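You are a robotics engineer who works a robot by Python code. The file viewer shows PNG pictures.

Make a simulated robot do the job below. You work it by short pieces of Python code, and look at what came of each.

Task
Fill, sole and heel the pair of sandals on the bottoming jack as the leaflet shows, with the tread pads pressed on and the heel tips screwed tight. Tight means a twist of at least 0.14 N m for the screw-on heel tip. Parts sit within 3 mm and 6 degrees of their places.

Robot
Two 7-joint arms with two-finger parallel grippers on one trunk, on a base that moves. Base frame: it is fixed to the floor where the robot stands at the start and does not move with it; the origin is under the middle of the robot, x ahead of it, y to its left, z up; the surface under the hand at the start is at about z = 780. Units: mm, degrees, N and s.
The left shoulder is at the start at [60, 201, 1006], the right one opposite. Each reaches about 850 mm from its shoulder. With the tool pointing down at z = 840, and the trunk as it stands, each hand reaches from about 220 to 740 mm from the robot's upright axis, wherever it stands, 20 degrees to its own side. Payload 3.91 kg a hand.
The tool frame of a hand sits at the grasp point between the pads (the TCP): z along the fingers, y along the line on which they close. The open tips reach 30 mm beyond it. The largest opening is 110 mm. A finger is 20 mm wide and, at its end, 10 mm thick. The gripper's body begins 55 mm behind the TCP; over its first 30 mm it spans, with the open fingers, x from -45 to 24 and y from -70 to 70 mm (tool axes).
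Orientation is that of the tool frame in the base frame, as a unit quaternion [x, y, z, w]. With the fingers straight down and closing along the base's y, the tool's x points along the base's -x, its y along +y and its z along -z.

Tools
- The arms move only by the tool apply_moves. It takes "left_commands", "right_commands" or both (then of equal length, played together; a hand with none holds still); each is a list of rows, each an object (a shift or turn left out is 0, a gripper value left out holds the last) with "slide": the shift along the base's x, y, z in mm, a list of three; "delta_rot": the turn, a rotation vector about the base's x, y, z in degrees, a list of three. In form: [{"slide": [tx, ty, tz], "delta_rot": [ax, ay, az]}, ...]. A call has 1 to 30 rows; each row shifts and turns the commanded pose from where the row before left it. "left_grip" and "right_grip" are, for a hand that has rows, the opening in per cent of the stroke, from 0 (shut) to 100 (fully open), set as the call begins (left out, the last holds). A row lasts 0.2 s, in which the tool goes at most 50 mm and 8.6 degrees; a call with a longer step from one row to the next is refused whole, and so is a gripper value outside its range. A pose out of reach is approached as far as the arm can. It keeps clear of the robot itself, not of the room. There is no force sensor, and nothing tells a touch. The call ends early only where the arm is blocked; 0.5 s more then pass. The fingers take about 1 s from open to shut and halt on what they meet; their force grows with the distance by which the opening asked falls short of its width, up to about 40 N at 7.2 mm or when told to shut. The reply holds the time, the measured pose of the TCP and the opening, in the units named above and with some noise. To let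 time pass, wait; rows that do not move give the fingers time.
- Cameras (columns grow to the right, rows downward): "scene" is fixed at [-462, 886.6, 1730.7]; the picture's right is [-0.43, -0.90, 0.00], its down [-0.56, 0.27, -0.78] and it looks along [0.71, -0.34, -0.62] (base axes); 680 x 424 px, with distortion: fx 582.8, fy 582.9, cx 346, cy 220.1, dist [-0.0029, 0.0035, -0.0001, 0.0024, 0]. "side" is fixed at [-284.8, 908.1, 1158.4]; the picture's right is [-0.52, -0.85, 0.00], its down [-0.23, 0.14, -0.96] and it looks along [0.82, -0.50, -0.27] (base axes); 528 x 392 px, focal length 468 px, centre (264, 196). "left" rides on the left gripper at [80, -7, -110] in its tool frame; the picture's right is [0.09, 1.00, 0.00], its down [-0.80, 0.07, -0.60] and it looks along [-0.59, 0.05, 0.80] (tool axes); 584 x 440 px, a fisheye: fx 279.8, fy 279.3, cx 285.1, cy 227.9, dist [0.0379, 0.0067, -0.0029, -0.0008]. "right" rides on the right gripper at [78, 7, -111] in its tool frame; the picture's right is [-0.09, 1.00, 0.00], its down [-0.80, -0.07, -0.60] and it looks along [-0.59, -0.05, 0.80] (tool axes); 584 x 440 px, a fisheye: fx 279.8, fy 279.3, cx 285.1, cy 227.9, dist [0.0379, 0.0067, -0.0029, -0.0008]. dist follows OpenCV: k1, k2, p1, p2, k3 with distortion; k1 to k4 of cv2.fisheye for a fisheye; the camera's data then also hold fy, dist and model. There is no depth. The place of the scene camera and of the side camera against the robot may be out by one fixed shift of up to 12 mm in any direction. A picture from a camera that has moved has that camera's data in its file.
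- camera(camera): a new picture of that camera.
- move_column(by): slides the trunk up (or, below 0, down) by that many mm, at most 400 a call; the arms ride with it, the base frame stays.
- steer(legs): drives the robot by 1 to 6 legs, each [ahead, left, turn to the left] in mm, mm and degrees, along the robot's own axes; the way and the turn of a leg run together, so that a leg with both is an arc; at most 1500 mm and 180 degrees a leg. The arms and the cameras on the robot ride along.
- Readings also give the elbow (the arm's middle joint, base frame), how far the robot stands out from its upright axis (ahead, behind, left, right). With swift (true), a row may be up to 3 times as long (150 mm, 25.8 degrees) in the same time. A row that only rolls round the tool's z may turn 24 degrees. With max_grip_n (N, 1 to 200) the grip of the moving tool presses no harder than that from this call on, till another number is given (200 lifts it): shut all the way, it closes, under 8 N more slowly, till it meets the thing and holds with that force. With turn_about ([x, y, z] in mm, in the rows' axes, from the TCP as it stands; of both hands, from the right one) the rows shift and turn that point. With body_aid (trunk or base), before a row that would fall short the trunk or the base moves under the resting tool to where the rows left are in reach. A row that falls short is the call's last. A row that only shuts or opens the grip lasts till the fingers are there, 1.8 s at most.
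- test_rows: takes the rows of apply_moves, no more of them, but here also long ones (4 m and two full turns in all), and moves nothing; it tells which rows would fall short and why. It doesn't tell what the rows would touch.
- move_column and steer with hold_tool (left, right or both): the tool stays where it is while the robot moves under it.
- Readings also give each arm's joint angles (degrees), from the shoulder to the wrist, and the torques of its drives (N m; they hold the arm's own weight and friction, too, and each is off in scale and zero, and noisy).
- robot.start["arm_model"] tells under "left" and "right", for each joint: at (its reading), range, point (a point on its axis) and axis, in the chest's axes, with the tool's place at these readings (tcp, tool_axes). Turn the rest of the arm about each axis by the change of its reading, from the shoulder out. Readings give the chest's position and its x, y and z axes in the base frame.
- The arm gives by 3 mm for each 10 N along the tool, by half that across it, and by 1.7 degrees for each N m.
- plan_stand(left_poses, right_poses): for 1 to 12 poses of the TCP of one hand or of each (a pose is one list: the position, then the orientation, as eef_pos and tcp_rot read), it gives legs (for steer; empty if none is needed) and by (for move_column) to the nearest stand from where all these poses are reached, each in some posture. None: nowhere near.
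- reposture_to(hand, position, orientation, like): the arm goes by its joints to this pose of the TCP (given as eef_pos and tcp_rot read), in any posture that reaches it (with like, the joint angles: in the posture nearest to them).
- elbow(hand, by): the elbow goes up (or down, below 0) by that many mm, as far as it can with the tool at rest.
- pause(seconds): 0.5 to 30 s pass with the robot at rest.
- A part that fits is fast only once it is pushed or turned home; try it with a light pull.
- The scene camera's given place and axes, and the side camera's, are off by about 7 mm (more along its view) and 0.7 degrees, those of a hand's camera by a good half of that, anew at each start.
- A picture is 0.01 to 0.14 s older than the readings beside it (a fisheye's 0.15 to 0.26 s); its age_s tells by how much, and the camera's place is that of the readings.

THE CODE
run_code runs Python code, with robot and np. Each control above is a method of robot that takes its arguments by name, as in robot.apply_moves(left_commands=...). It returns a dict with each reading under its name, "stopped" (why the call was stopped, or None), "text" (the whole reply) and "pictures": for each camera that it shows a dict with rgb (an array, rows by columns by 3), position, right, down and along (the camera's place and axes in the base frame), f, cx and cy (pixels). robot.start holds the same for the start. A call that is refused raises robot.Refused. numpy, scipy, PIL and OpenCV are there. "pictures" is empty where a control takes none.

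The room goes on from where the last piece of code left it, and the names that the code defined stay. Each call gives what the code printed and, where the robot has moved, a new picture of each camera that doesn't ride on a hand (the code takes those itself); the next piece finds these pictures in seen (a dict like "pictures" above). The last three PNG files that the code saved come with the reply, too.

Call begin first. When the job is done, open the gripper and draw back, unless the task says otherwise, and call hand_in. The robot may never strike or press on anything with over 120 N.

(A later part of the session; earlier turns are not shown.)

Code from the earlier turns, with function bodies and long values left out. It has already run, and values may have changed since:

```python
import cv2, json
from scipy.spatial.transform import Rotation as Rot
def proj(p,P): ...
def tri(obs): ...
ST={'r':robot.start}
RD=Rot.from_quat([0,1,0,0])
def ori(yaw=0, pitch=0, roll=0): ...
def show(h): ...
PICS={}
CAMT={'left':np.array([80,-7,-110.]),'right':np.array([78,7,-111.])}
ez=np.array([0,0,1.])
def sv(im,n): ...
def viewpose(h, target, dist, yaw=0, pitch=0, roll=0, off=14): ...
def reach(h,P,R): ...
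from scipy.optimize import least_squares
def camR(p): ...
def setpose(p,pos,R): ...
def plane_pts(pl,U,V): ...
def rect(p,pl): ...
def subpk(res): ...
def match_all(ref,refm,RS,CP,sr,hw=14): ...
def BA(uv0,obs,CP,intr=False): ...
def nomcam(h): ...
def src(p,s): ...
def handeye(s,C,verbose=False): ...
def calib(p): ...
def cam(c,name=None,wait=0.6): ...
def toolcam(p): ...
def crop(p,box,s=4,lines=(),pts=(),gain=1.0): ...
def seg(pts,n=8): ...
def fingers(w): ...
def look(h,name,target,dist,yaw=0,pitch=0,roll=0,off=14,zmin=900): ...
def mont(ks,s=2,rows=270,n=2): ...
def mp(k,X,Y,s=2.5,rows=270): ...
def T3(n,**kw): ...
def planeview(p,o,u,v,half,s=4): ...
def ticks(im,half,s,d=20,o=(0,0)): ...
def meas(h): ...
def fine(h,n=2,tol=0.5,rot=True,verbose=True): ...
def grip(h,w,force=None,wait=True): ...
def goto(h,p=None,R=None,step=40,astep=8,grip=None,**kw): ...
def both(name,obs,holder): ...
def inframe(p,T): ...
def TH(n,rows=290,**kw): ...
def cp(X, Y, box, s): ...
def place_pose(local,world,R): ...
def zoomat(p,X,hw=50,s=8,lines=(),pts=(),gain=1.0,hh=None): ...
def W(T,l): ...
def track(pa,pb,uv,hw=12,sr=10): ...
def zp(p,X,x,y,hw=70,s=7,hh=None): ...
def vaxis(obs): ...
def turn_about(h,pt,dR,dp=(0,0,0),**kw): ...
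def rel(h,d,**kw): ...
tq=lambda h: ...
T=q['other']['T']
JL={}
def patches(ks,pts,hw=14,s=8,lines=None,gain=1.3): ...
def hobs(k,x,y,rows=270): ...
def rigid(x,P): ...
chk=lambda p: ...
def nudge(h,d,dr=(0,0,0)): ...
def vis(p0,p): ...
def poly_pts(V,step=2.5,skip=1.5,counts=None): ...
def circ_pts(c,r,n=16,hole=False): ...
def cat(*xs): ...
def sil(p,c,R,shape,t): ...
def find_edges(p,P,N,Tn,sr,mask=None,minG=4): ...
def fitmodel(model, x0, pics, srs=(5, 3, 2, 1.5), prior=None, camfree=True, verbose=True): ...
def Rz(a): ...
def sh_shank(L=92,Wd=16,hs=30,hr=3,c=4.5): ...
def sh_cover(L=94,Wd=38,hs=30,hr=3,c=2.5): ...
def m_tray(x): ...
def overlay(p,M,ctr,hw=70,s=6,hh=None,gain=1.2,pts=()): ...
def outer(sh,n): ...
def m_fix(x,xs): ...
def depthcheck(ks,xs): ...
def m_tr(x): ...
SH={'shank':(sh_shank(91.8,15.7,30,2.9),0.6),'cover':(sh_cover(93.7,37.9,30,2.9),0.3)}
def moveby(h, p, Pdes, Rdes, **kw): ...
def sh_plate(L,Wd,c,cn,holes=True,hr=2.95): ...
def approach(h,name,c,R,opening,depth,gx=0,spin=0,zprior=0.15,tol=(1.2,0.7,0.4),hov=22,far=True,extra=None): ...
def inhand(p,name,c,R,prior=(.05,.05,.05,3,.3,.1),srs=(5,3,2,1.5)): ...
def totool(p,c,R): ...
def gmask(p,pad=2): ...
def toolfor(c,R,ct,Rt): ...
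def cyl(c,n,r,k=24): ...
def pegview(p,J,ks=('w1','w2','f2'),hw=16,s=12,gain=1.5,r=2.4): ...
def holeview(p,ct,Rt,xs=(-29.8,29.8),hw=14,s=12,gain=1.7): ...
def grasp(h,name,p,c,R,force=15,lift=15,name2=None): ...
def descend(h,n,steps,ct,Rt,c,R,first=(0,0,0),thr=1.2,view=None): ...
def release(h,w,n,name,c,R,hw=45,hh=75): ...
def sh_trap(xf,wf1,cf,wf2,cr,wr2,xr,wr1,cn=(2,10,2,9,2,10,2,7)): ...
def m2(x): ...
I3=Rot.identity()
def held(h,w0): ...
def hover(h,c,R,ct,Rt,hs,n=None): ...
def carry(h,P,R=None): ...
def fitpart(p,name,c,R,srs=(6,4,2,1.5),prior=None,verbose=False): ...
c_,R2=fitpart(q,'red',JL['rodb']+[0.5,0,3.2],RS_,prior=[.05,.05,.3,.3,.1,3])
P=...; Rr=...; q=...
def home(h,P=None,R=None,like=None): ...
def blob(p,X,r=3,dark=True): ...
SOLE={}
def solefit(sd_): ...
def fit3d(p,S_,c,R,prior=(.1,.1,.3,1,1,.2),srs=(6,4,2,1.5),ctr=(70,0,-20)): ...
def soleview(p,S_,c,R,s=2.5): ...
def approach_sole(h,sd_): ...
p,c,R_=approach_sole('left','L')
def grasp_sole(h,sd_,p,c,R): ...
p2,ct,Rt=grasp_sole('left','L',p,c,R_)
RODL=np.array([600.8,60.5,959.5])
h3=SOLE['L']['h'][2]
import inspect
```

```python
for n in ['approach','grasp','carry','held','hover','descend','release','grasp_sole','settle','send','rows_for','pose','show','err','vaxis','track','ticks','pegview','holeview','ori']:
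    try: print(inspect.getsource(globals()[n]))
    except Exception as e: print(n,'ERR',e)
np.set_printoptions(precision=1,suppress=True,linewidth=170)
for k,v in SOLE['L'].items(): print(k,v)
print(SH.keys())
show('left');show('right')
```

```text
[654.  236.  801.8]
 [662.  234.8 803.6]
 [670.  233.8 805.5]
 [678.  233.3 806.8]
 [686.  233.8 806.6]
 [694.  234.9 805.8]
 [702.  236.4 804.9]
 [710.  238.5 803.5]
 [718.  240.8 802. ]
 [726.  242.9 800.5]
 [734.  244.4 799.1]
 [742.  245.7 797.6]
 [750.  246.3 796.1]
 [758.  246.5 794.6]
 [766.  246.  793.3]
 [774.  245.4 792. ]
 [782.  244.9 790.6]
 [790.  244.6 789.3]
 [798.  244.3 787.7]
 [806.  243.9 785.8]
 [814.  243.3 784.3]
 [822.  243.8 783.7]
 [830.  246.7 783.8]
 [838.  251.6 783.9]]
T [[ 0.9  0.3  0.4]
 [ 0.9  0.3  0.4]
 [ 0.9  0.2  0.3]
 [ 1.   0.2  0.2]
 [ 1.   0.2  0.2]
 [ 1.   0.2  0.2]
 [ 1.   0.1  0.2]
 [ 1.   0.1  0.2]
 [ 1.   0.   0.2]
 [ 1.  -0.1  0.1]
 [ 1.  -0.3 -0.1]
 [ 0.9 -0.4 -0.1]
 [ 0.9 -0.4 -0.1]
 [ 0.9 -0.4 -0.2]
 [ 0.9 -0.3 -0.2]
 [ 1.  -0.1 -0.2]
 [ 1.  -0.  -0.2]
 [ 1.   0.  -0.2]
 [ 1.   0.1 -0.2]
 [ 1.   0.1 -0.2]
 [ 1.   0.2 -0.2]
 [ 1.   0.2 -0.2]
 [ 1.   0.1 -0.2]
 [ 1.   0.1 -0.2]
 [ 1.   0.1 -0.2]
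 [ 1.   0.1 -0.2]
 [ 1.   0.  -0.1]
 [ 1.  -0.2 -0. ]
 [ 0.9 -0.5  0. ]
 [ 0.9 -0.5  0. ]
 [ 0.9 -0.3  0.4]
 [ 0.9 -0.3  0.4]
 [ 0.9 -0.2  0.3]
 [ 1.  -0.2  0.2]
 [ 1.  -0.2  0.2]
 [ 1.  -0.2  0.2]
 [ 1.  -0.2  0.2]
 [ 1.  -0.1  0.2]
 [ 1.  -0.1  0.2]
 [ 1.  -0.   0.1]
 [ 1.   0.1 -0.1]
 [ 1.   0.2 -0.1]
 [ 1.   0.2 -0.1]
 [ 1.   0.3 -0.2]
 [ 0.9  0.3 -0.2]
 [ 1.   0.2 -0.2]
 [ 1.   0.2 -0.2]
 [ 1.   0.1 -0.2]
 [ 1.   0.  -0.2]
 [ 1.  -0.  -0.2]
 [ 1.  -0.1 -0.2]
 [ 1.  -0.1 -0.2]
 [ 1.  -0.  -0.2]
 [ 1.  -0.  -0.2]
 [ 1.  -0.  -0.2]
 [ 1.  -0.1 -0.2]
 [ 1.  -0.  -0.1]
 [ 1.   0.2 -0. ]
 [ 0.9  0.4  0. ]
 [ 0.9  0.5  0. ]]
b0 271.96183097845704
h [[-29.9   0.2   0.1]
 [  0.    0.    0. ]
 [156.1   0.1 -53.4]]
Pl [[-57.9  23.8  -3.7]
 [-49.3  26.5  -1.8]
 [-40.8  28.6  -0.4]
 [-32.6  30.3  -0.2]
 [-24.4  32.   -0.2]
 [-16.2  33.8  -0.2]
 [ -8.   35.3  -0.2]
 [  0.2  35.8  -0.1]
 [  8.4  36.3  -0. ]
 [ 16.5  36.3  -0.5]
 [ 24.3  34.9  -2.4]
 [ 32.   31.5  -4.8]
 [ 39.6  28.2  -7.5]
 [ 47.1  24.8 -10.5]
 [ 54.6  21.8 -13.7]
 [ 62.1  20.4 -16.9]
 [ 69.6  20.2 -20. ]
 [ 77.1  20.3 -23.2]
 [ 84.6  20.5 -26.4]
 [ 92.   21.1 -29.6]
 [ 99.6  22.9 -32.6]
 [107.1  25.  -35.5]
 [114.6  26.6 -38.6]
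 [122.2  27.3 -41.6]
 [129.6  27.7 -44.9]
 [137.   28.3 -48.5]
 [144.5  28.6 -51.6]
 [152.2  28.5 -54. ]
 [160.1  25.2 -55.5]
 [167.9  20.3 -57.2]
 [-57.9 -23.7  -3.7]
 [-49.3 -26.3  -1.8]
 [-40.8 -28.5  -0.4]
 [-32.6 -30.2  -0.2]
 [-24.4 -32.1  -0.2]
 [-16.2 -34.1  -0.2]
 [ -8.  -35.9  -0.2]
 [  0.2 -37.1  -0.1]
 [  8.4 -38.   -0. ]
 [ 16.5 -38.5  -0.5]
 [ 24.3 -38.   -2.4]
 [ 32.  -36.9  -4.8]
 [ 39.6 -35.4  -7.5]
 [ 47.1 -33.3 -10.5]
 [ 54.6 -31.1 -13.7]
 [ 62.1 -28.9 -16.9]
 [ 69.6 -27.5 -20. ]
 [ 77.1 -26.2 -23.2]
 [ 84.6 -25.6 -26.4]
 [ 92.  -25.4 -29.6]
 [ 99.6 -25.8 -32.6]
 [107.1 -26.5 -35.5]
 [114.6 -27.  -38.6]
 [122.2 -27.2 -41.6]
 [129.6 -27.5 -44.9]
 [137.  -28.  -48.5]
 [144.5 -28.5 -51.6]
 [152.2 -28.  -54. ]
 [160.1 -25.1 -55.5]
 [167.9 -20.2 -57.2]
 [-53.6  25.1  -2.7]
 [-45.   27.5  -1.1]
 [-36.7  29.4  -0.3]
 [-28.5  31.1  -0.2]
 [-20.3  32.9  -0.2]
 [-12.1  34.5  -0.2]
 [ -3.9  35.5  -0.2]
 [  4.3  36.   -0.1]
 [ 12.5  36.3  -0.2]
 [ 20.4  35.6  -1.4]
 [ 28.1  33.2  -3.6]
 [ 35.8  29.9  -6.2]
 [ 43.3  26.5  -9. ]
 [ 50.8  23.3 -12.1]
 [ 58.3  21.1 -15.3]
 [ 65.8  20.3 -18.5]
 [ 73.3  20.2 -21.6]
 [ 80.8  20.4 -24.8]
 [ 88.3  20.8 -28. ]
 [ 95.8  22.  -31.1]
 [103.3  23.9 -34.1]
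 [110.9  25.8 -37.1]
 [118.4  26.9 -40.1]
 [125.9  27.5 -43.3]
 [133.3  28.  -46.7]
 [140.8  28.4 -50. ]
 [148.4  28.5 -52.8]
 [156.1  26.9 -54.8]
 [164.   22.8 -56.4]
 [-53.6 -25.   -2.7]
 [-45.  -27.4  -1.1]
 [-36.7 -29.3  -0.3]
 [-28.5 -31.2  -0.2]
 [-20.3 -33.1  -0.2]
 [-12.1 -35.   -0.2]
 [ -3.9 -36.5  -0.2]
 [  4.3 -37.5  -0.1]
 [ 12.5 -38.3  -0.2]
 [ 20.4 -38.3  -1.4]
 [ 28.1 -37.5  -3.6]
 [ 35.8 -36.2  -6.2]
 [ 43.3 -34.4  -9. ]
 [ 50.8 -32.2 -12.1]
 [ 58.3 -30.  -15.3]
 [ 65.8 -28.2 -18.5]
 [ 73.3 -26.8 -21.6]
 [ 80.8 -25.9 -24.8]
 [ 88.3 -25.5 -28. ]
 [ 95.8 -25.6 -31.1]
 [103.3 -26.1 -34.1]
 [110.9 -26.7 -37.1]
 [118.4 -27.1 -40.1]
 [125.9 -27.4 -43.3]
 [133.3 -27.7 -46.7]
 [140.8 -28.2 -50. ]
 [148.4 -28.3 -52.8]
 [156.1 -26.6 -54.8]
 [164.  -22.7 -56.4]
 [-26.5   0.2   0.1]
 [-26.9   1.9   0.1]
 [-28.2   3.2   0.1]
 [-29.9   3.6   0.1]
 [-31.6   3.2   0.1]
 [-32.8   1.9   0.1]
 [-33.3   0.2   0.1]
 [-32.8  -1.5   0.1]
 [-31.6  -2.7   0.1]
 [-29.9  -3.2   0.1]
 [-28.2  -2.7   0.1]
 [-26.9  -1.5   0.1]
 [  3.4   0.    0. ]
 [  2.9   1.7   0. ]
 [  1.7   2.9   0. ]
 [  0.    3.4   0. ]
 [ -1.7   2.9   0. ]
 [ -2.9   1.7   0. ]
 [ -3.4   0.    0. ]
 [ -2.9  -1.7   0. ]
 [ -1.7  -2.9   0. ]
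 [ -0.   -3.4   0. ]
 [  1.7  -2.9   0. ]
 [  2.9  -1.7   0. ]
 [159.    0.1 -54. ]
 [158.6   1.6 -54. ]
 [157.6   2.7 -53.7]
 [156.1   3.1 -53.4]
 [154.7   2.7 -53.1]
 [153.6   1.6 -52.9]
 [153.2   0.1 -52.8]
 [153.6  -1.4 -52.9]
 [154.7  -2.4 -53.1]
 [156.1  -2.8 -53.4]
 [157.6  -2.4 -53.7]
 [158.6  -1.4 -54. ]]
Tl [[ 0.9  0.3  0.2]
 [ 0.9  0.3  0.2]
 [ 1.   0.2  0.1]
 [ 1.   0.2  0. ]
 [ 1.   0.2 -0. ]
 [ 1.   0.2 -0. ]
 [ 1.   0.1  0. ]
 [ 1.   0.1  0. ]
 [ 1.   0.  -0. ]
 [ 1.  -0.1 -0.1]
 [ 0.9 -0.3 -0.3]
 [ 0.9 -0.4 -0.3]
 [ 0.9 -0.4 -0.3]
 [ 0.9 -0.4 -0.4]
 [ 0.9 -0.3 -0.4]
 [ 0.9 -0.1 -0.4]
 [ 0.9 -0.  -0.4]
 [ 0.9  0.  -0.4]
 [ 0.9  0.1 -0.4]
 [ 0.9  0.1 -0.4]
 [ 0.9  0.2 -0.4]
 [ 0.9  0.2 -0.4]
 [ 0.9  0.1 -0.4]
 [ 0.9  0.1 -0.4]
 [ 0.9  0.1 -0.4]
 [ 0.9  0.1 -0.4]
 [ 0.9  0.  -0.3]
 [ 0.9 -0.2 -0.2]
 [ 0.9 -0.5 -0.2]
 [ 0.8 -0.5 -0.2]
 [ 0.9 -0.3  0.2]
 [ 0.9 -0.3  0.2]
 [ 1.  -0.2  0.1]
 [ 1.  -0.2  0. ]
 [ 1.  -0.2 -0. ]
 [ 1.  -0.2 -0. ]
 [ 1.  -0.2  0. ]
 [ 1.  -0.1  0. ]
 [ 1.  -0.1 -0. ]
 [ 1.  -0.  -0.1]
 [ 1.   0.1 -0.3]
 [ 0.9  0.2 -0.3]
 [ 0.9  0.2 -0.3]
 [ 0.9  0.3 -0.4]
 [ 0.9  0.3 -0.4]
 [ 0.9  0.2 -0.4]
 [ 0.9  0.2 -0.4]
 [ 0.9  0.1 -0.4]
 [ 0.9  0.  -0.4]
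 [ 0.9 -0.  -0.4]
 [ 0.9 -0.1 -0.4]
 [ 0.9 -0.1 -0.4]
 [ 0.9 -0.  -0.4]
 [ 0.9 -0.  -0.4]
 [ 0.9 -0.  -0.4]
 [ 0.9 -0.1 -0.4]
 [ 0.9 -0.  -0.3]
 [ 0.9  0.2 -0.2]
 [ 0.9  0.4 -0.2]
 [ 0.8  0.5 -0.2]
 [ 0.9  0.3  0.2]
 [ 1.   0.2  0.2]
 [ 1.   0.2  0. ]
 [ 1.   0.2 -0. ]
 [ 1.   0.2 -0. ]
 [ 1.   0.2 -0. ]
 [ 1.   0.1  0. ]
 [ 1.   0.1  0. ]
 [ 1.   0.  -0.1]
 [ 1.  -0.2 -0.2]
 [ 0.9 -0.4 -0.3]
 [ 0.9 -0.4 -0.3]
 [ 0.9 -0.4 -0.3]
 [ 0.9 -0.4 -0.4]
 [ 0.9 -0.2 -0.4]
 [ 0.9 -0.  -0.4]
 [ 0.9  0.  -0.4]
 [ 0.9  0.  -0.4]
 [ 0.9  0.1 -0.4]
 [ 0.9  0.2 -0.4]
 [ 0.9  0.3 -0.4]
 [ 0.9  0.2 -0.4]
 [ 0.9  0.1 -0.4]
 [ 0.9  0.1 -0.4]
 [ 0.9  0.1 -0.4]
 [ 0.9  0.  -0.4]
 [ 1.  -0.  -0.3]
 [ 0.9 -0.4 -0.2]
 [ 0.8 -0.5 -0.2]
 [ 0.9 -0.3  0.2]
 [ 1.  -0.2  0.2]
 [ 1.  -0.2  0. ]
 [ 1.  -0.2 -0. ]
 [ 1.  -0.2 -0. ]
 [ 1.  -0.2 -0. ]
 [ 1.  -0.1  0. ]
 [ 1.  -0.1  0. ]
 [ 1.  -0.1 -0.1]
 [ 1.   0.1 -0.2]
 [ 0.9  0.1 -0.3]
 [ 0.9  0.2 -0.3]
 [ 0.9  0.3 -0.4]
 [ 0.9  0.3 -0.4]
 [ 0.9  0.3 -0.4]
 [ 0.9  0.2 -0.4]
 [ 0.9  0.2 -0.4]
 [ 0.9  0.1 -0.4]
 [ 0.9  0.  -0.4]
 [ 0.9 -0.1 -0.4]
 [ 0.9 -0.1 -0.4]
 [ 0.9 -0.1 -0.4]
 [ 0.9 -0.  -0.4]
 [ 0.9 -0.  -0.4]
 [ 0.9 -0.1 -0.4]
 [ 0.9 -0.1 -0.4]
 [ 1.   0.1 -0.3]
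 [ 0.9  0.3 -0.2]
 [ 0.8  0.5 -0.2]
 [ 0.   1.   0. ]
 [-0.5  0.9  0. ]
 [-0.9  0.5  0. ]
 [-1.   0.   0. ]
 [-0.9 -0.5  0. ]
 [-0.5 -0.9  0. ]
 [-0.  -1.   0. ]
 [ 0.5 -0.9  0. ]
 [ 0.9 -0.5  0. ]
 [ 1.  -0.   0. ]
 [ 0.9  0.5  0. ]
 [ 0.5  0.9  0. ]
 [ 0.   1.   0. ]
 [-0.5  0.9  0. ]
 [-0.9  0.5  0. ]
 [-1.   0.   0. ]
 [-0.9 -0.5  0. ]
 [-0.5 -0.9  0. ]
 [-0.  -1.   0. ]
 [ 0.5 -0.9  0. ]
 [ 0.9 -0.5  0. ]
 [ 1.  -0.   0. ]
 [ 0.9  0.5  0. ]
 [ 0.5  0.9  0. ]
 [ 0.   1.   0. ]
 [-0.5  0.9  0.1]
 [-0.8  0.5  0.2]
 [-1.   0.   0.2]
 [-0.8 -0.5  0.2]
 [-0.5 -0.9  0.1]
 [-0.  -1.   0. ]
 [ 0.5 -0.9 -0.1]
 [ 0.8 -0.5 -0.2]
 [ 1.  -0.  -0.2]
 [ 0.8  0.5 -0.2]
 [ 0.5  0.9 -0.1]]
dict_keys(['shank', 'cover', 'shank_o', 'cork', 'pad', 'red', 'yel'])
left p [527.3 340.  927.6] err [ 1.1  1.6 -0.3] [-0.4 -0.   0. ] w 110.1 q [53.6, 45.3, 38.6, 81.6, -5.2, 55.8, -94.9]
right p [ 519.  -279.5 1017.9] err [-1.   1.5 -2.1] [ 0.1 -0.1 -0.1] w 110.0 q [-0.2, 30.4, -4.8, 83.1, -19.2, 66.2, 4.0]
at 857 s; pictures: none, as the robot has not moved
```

```python
np.set_printoptions(precision=2,suppress=True,linewidth=170)
X0=np.array([540,280,800.])
ob={'s3':[(308,36),(825-526,126),(1093-1052,189)],'s2':[(222,358),(748-526,327),(1400-1052,298)],'s1':[(205,432),(724-526,404),(1475-1052,338)]}
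HH={}
for k,v in ob.items():
    X,r=tri([zp(PICS['D%d'%i],X0,*v[i],hw=120,s=2.2,hh=125) for i in range(3)]);HH[k]=X;print(k,X,r)
h_=SOLE['L']['h'];Hs=np.array([HH['s1'],HH['s2'],HH['s3']])
print(np.linalg.norm(Hs[0]-Hs[1]),np.linalg.norm(Hs[2]-Hs[1]))
d=Hs[2]-Hs[1];yaw=np.degrees(np.arctan2(d[1],d[0]));pit=np.degrees(np.arctan2(d[2],np.hypot(*d[:2])))+18.9
print(yaw,pit)
R=Rot.from_euler('z',yaw,degrees=True)*Rot.from_euler('y',-pit,degrees=True);c=Hs[1]
def fit3dm(ps,S_,c,R,prior=(.1,.1,.1,.1,.1,.1),srs=(8,6,4,2,1.5),ctr=(70,0,-20)):
    x=np.zeros(6+3*len(ps));ms=[gmask(p) for p in ps];ctr=np.array(ctr,float)
    def pz(x):R2=R*Rot.from_rotvec(x[3:6],degrees=True);return c+R.apply(ctr+x[:3])-R2.apply(ctr),R2
    def pc(i,x):q=dict(ps[i]);q['position']=ps[i]['position']+x[6+3*i:9+3*i];return q
    for p in ps:
        if 'fl' not in p: p['fl']=cv2.GaussianBlur(p['rgb'].astype(np.float32),(0,0),0.6)
    for sr in srs:
        c2,R2=pz(x);E=[find_edges(pc(i,x),c2+R2.apply(S_['Pl']),None,R2.apply(S_['Tl']),sr,ms[i]) for i in range(len(ps))]
        def f(x):
            c2,R2=pz(x);return np.concatenate([np.einsum('ij,ij->i',proj(pc(i,x),c2+R2.apply(S_['Pl']))-uv,nn)[ok] for i,(uv,nn,ok) in enumerate(E)]+[x[:6]*np.array(prior),x[6:]])
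        s=least_squares(f,x,loss='cauchy',f_scale=0.35*max(1,sr/2),max_nfev=15);x=s.x
    ne=sum(e[2].sum() for e in E);ST['res']=(int(ne),np.median(np.abs(s.fun[:ne])).round(2));return pz(x)
cS,RS2=fit3dm([PICS['D%d'%i] for i in range(3)],SOLE['L'],c,R)
print(cS,RS2.as_euler('ZYX',degrees=True),ST['res'])
ims=[]
for i in range(3):
    p=PICS['D%d'%i];ims.append(zoomat(p,X0,120,2.4,pts=list(cS+RS2.apply(SOLE['L']['Pl'][:60])),hh=125,gain=1.3)[:598,:574])
sv(np.hstack(ims),'a.png')
```

```text
s3 [664.59 266.86 787.14] [[0.1, 0.2], [-0.1, 0.2], [-0.3, -0.4]]
s2 [503.53 292.24 811.99] [[-0.0, -0.4], [-0.3, 0.5], [0.1, -0.4]]
s1 [474.6  296.1  806.44] [[0.4, -0.4], [-0.8, 0.5], [0.1, -0.4]]
29.708715644468228 164.93508674096512
-8.95397448734672 10.234235783856072
[503.74 292.35 811.04] [ -7.77 -10.27  -3.55] (448, np.float64(0.13))
at 857 s; pictures: a.png
```

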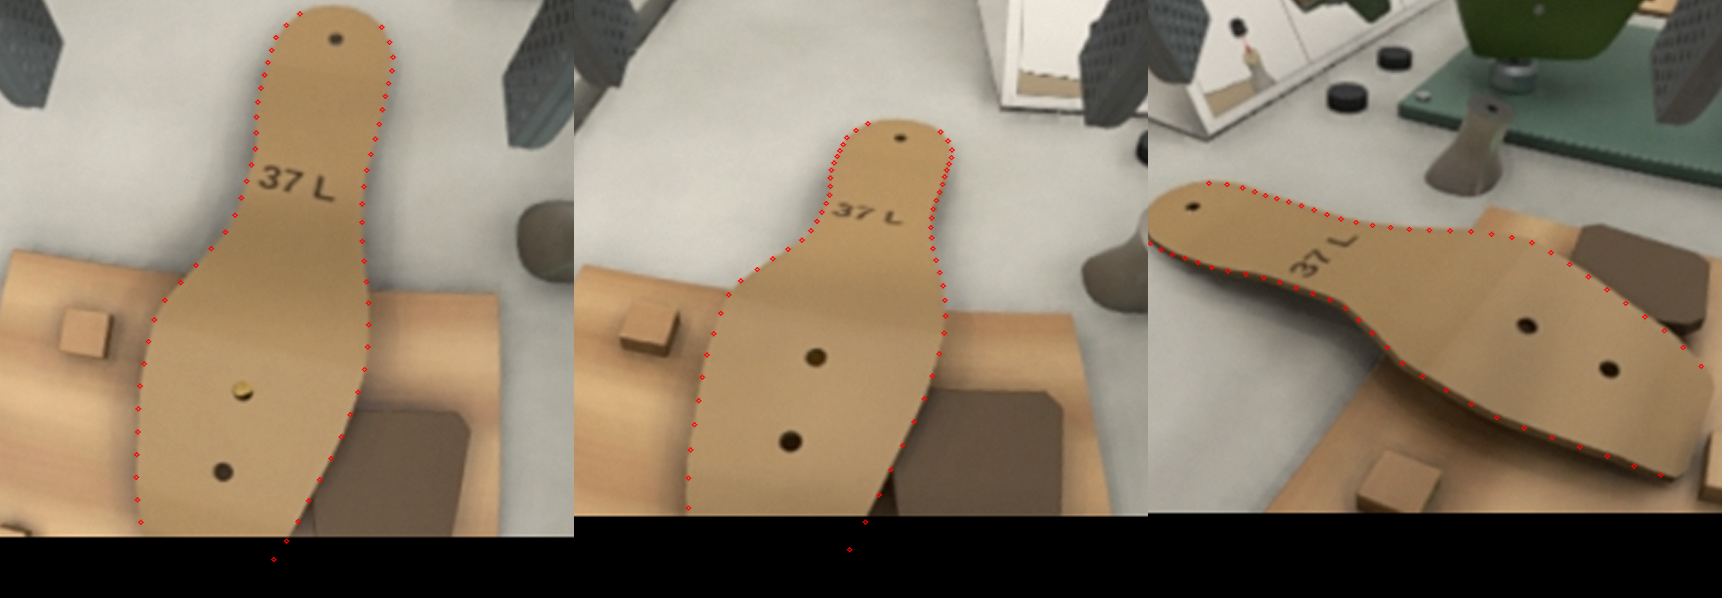

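```python
print([k for k in PICS])
for k in ['J0','J1','J2','J3']:
    p=PICS[k];print(k,p['position'],p['along'])
cL=np.array([445.8,60.5,956.5]);cR=cL+[0,-130.6,0]
ims=[]
for k in ['J0','J1','J2','J3']:
    p=PICS[k];ims.append(zoomat(p,[520,0,930],170,2.2,pts=list(cL+SOLE['L']['Pl'][:60])+list(cR+SOLE['R']['Pl'][:60]),hh=140,gain=1.4)[:610,:740])
sv(np.vstack([np.hstack(ims[:2]),np.hstack(ims[2:])]),'a.png')
```

```text
['leaf0', 'leafa', 'leafb', 'leafc', 'leafd', 'Lt0', 'Lt1', 'Lt2', 'Lt3', 'Lt4', 'Lt5', 'Lt6', 'Lt7', 'Lt8', 'Lc0', 'Lc1', 'Lc2', 'Lc3', 'Lc4', 'Lc5', 'Lc6', 'Lc7', 'Lc8', 'Lc9', 'Lc10', 'Lc11', 'Rc0', 'Rc1', 'Rc2', 'Rc3', 'Rc4', 'Rc5', 'Rc6', 'Rc7', 'Rc8', 'Rc9', 'Rc10', 'Rc11', 'Ls0', 'Ls1', 'Ls2', 'Ls3', 'Lh0', 'J0', 'J1', 'J2', 'J3', 'Rt0', 'Rt1', 'Rt2', 'Rt3', 'Rs0', 'Rs1', 'Rs2', 'Rs3', 'Rh0', 'gL0', 'gL1', 'gL2', 'gL3', 'gL4', 'gL5', 'uL0', 'uL1', 'uL2', 'uL3', 'sA', 'sB', 'sC', 'sD', 'sE', 'P0', 'P1', 'P2', 'P3', 'P4', 'P5', 'P6', 'gR0', 'gR1', 'gR2', 'gR3', 'uR0', 'uR1', 'uR2', 'uR3', 'gR4', 'vR0', 'vR1', 'uR4', 'uR5', 'uR6', 'uR7', 'Q5', 'Q6', 'Q4', 'Q3', 'Q1', 'Lt9', 'K0', 'Rt4', 'Rt5', 'Rt6', 'K1', 'SL0', 'SL1', 'SL2', 'SL3', 'SR0', 'SR1', 'SR2', 'SR3', 'D0', 'D1', 'D2']
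J0 [ 454.61   21.74 1181.8 ] [ 0.45  0.05 -0.89]
J1 [ 369.46  215.48 1112.37] [ 0.49 -0.73 -0.48]
J2 [ 426.89  317.5  1035.44] [ 0.15 -0.98 -0.14]
J3 [ 277.13   19.3  1119.92] [ 0.88  0.06 -0.47]
at 857 s; pictures: a.png
```

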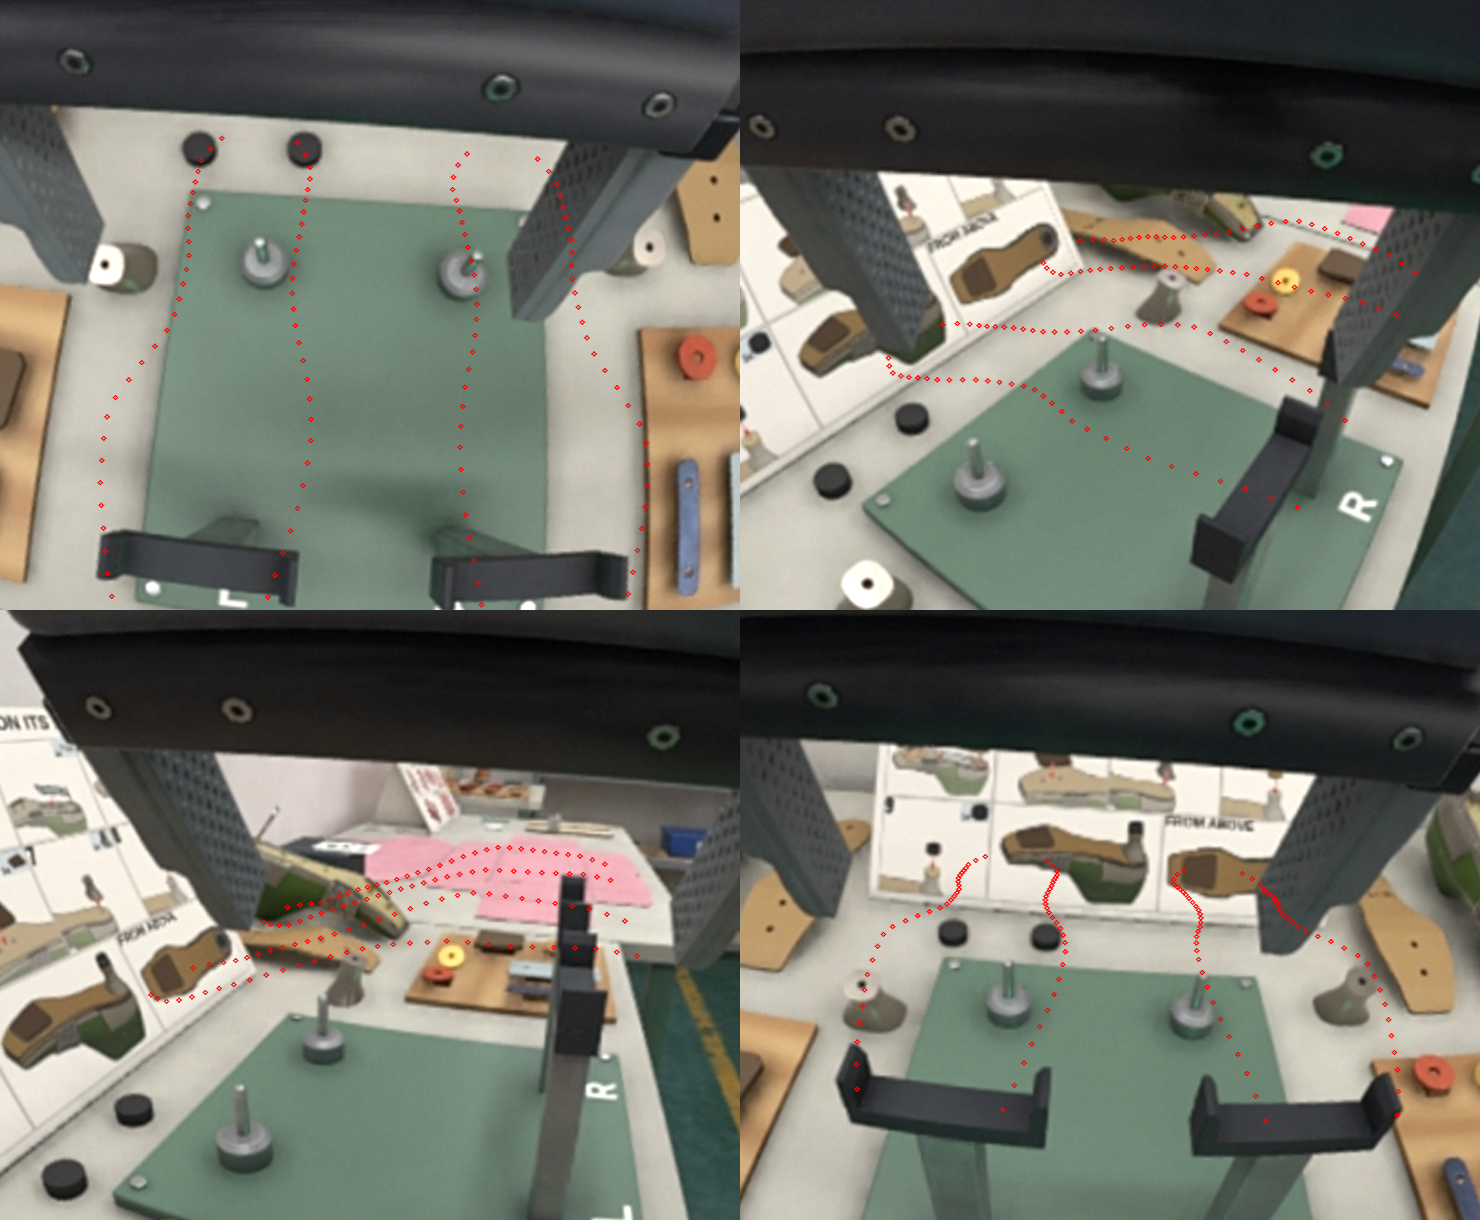

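```python
goto('right',[480,-200,1100],ori(0,0))
look('right','W0',[520,-70,935],230,0,-12,0,off=10,zmin=1030)
look('right','W1',[520,-70,930],270,88,55,0,off=14,zmin=960)
ims=[]
for k in ['W0','W1']:
    if k in PICS:
        p=PICS[k];ims.append(zoomat(p,[520,-70,930],170,2.6,pts=list(cL+SOLE['L']['Pl'][:60])+list(cR+SOLE['R']['Pl'][:60]),hh=150,gain=1.4)[:776,:880])
sv(np.hstack(ims),'a.png');show('right')
```

```text
right p [ 525.19 -185.24 1027.7 ] err [2.25 1.33 0.71] [ 0.09  0.25 -0.  ] w 110.0 q [41.2, 42.9, 42.5, 83.1, 8.4, 65.3, -98.6]
at 865 s; pictures: scene, side, a.png
```

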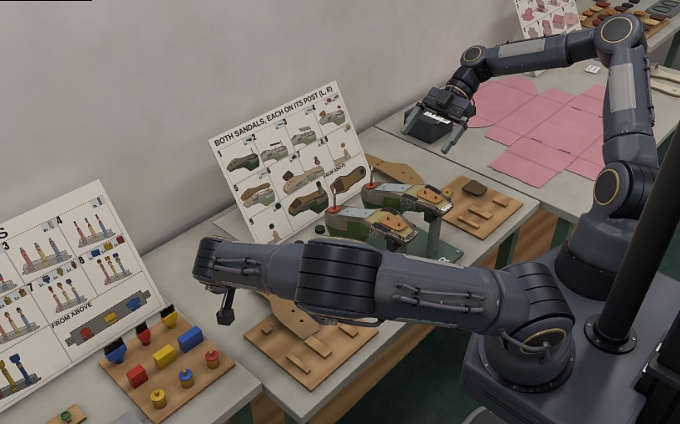

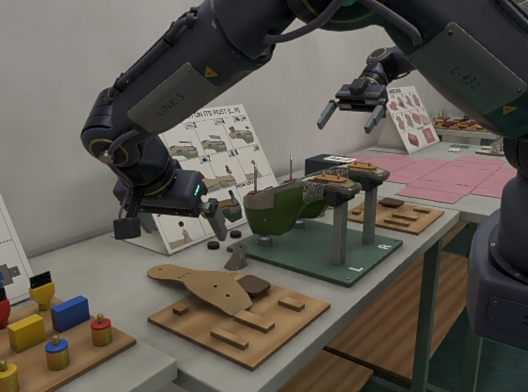

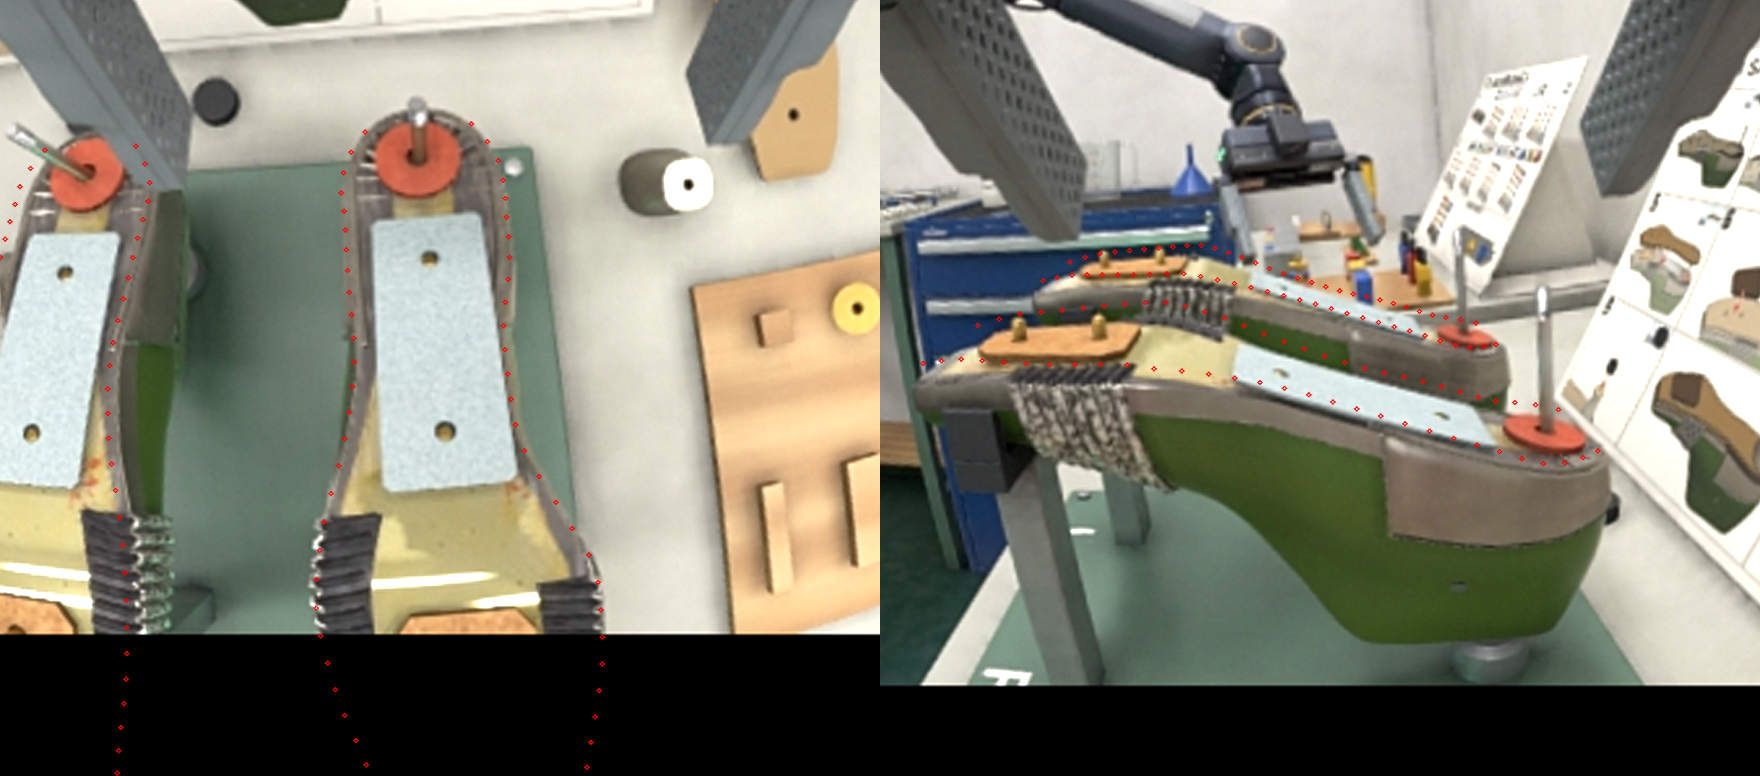

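```python
for k in ['uL0','uR0','uR4']:
    q=PICS[k];print(k,q.get('w'),q.get('other',{}).get('w'))
def sole_g(sd_,x=83,D=12,tilt=22):
    Ry=Rot.from_euler('y',tilt,degrees=True);n=Ry.apply(ez)
    z=np.interp(x,SOLE['L']['Pl'][:30,0],SOLE['L']['Pl'][:30,2]);y=-2.6 if sd_=='L' else 2.6
    return np.array([x,y,z])+n*(30-D),Ry*RD
g,Rg=sole_g('L');print(g)
print(reach('left',cS+RS2.apply(g),RS2*Rg))
for dz in [0,65,80]:
    print(dz,cL+g+[0,0,dz],reach('left',cL+g+[0,0,dz],Rg))
print(reach('left',[560,270,1030],Rg))
```

```text
uL0 110.1 60.3
uR0 110.1 59.7
uR4 110.1 58.7
[89.74 -2.6  -9.03]
(True, 'every row is in reach')
0 [535.54  57.9  947.47] (True, 'every row is in reach')
65 [ 535.54   57.9  1012.47] (True, 'every row is in reach')
80 [ 535.54   57.9  1027.47] (True, 'every row is in reach')
(True, 'every row is in reach')
at 865 s; pictures: scene, side
```

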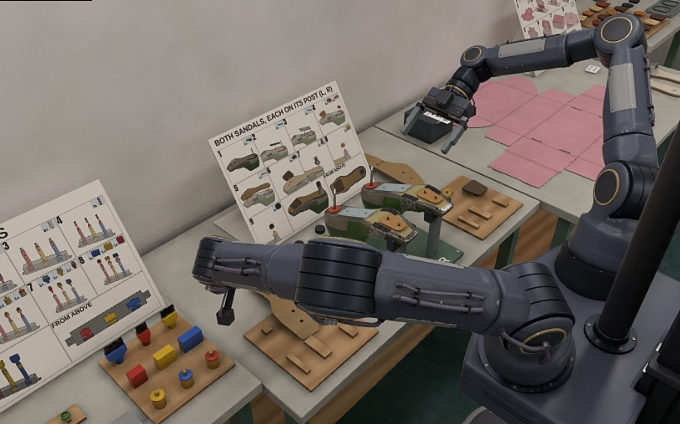

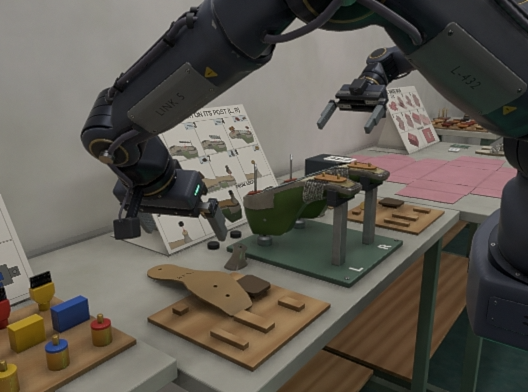

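```python
def approach_sole2(h,sd_,c,R,g,Rg,prior=(.1,.1,.5,5,5,.2)):
    S_=SOLE[sd_];Pd,Rd=c+R.apply(g),R*Rg;up=-Rd.apply(ez)
    goto(h,Pd+up*100,Rd,grip=68/1.1);goto(h,Pd+up*40,Rd,step=20)
    for i,hh in enumerate([18,0,0,0,0,0]):
        p=cam(h);c,R=fit3d(p,S_,c,R,prior=prior);Pd,Rd=c+R.apply(g),R*Rg
        e=Rd.inv().apply(p['T'][0]-Pd);print(i,c,R.as_euler('ZYX',degrees=True),'err',e,ST['res'])
        if i>=2 and np.all(np.abs(e)<(1.5,0.8,1.0)) or i==5:break
        moveby(h,p,Pd+up*hh,Rd,step=10)
    show(h);return p,c,R
p,c,R=approach_sole2('left','L',cS,RS2,g,Rg)
sv(soleview(p,SOLE['L'],c,R),'a.png')
```

```text
0 [504.32 292.11 811.14] [ -7.78 -10.26  -3.55] err [  0.22   0.1  -40.07] (97, np.float64(0.14))
1 [504.6  292.14 810.77] [ -7.8  -10.26  -3.55] err [ -0.02   0.36 -18.2 ] (88, np.float64(0.12))
2 [504.09 292.6  811.08] [ -7.84 -10.27  -3.55] err [-0.59 -0.41 -0.35] (80, np.float64(0.11))
left p [592.87 276.36 819.1 ] err [-0.36 -0.47  1.06] [ 0.17 -0.16 -0.01] w 68.3 q [9.0, 66.7, -0.9, 53.8, -20.2, 69.9, -7.3]
at 873 s; pictures: scene, side, a.png
```

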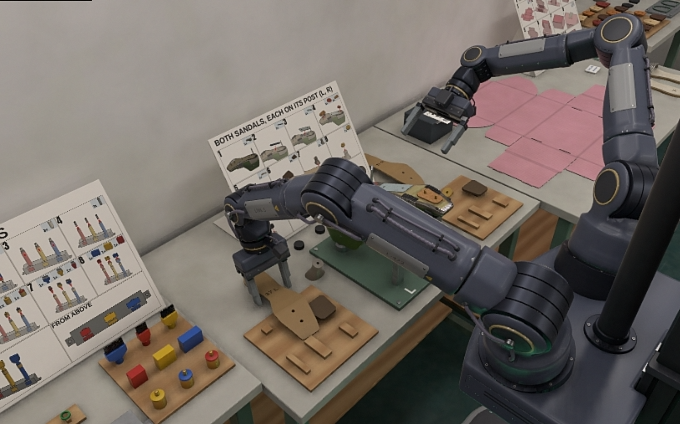

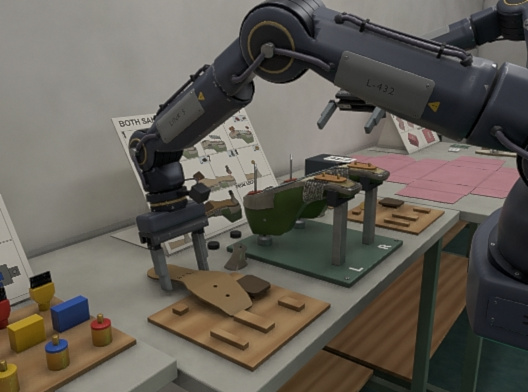

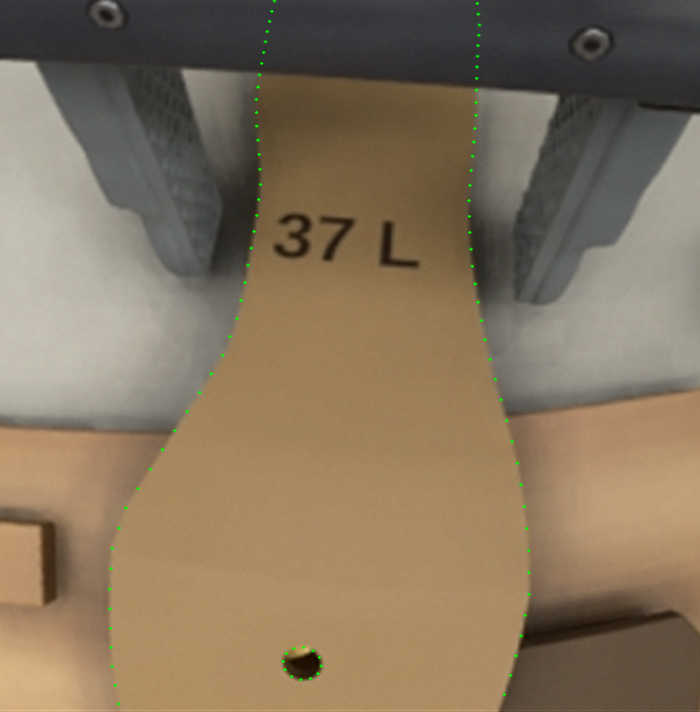

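```python
def sole_inhand(p,sd_,ct,Rt,Rg):
    ct,Rt=fit3d(toolcam(p),SOLE[sd_],ct,Rt,prior=(.1,.1,.5,.5,.3,.1),srs=(9,6,4,2,1.5))
    print('w',p['w'],'ct',ct,'rot',(Rt*Rg).as_rotvec(degrees=True),ST['res'],'s3',ct+Rt.apply(SOLE[sd_]['h'][2]));return ct,Rt
ct,Rt=totool(p,c,R);print(ct,(Rt*Rg).as_rotvec(degrees=True),ct+Rt.apply(SOLE['L']['h'][2]))
w=grip('left',0,force=25);p1=cam('left');ct,Rt=sole_inhand(p1,'L',ct,Rt,Rg)
rel('left',[0,0,20],step=4);p2=cam('left');ct,Rt=sole_inhand(p2,'L',ct,Rt,Rg)
for i in range(2):
    p3=cam('left',wait=3);ct,Rt=sole_inhand(p3,'L',ct,Rt,Rg)
ST['w0']=p3['w']
sv(soleview(toolcam(p3),SOLE['L'],ct,Rt),'a.png')
```

```text
[87.25  3.02 25.34] [0.01 0.17 0.01] [-77.54   3.1   16.86]
w 48.9 ct [87.77  2.64 25.23] rot [-0.61  0.21  0.03] (61, np.float64(0.11)) s3 [-77.03   2.57  16.88]
w 48.9 ct [87.77  2.64 25.29] rot [-1.07  0.16  0.03] (59, np.float64(0.1)) s3 [-77.03   2.5   16.8 ]
w 48.9 ct [87.75  2.73 25.48] rot [-0.99  0.09  0.08] (60, np.float64(0.14)) s3 [-77.04   2.46  16.78]
w 48.9 ct [87.73  2.79 25.66] rot [-1.   -0.05  0.12] (61, np.float64(0.1)) s3 [-77.03   2.4   16.57]
at 883 s; pictures: scene, side, a.png
```

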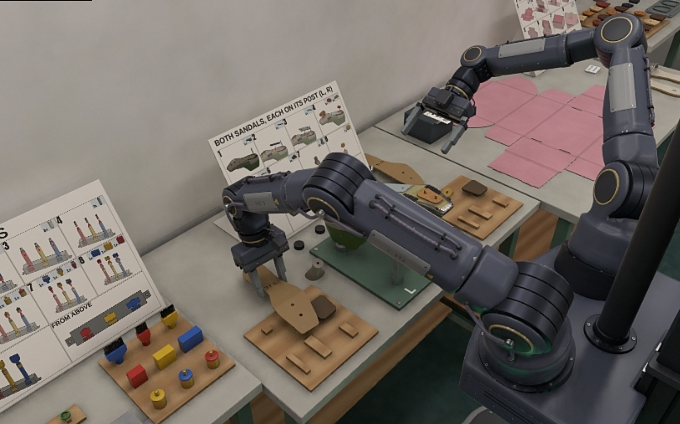

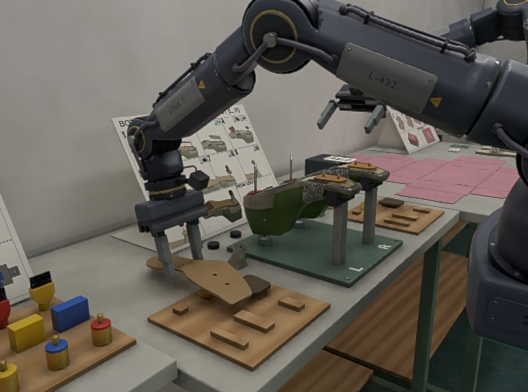

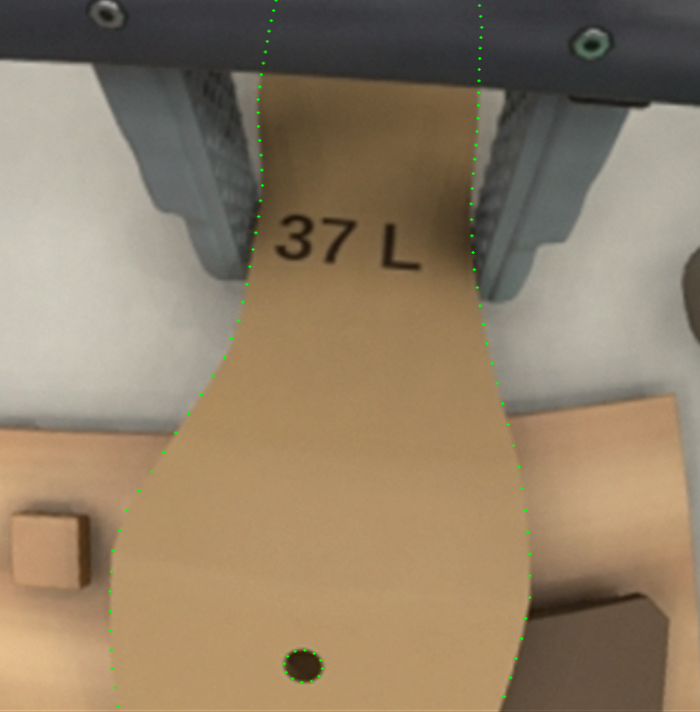

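```python
rel('left',[0,0,25],step=8)
Pd,Rd=toolfor(cL+[0,0,68],I3,ct,Rt);print(Pd)
for P_ in ([575,260,885],[555,225,950],[Pd[0],190,Pd[2]]):
    goto('left',P_,Rd,step=10,astep=2);held('left',ST['w0']);p=cam('left');ct,Rt=sole_inhand(p,'L',ct,Rt,Rg)
sv(soleview(toolcam(p),SOLE['L'],ct,Rt),'a.png');show('left')
```

```text
[ 536.77   58.34 1015.39]
w 48.8 ct [87.66  2.87 26.09] rot [-1.21 -0.35  0.17] (50, np.float64(0.15)) s3 [-77.06   2.29  16.14]
w 48.8 ct [87.7   2.94 26.19] rot [-1.23 -0.34  0.21] (57, np.float64(0.11)) s3 [-77.02   2.25  16.26]
w 48.8 ct [87.72  2.97 26.25] rot [-1.09 -0.54  0.25] (61, np.float64(0.1)) s3 [-76.96   2.18  15.76]
left p [ 537.31  190.91 1015.1 ] err [ 0.54  0.91 -0.29] [ 0.23 -0.08 -0.  ] w 48.8 q [-6.3, 49.3, -1.4, 59.6, -14.6, 95.3, 11.2]
at 892 s; pictures: scene, side, a.png
```

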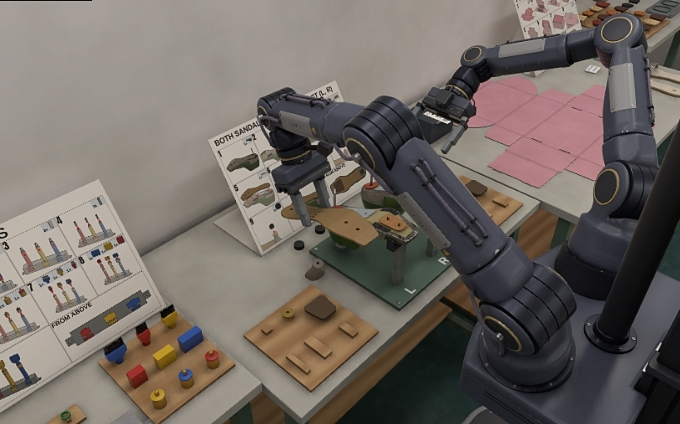

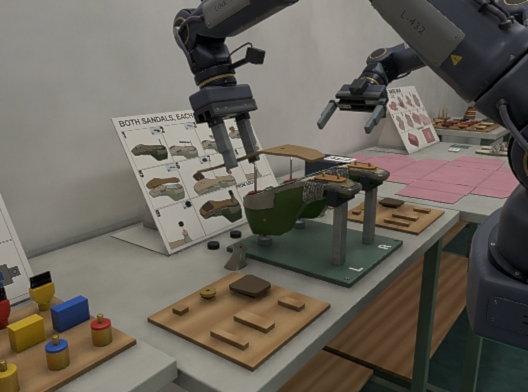

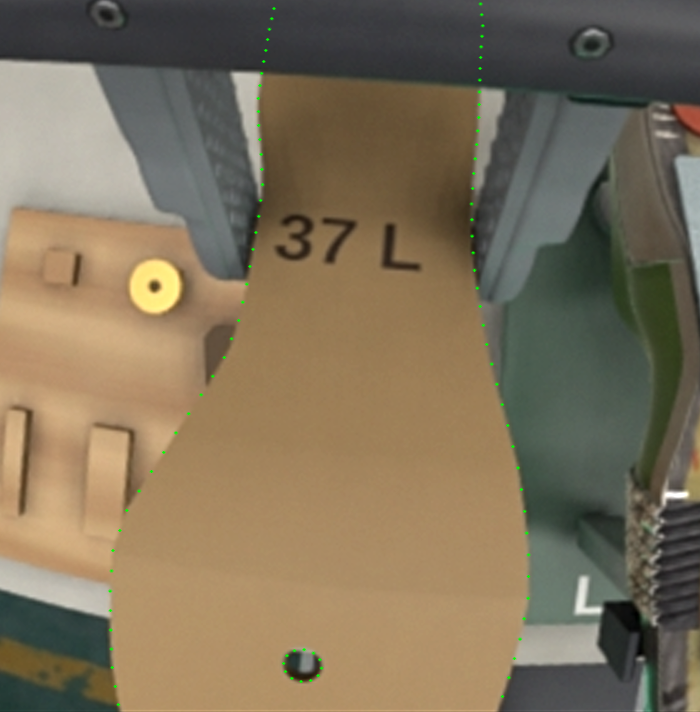

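```python
from scipy.spatial import cKDTree
def boxpts(x,y,z,d=8):
    ax=[np.linspace(a,b,max(2,int((b-a)/d)+1)) for a,b in(x,y,z)];return np.stack(np.meshgrid(*ax),-1).reshape(-1,3)
def gpts(P,R,w):
    L_=[boxpts((-10,10),(w/2,w/2+12),(0,30),5),boxpts((-10,10),(-w/2-12,-w/2),(0,30),5),boxpts((-12,12),(w/2,w/2+22),(-55,0)),boxpts((-12,12),(-w/2-22,-w/2),(-55,0)),boxpts((-45,24),(-72,72),(-85,-55)),boxpts((-55,55),(-72,72),(-130,-85),12),boxpts((-55,55),(-55,55),(-300,-130),15),boxpts((55,110),(-30,30),(-140,-85),10)]
    return P+R.apply(np.vstack(L_))
def gclear(A,B): return cKDTree(gpts(*A)).query(gpts(*B))[0].min()
def leafclear(P,R,w):
    q=gpts(P,R,w);q=q[(np.abs(q[:,1]-5)<230)&(q[:,2]<1075)]
    return ((705+(q[:,2]-780)*0.6-q[:,0])*0.857).min() if len(q) else 999
def sole_pose(s3w,fw,dz_toe=0):
    # sole pose with s3 at s3w and axis through fw (a,b)
    d=np.array(s3w[:2])-fw[:2];R=Rot.from_euler('z',np.degrees(np.arctan2(d[1],d[0])),degrees=True)*Rot.from_euler('y',dz_toe,degrees=True)
    return np.array(s3w)-R.apply(SOLE['L']['h'][2]),R
cH,RH=sole_pose(RODL+[0,0,13],JL['f2']);Pd,Rd=toolfor(cH,RH,ct,Rt);print(cH,Pd)
for yaw,pit,d in[(88,50,280),(50,45,290),(125,50,290),(88,45,260)]:
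    P_,R_=viewpose('right',RODL+[0,0,-5],d,yaw,pit,0,14);print(yaw,pit,P_,gclear((Pd,Rd,49),(P_,R_,110)),leafclear(P_,R_,110),reach('right',P_,R_)[0])
```

```text
[ 444.67   60.37 1025.92] [ 535.78   58.28 1016.59]
88 50 [ 603.73  -56.17 1065.65] 20.768917057924003 161.93365206716763 True
50 45 [ 532.28  -32.05 1080.53] 21.11259992936079 235.7106264392555 True
125 50 [ 678.51  -38.27 1070.03] 36.147949537121654 66.75362449584732 False
88 45 [ 604.68  -28.91 1065.08] 4.666237958279731 160.20752189355062 True
at 892 s; pictures: scene, side
```

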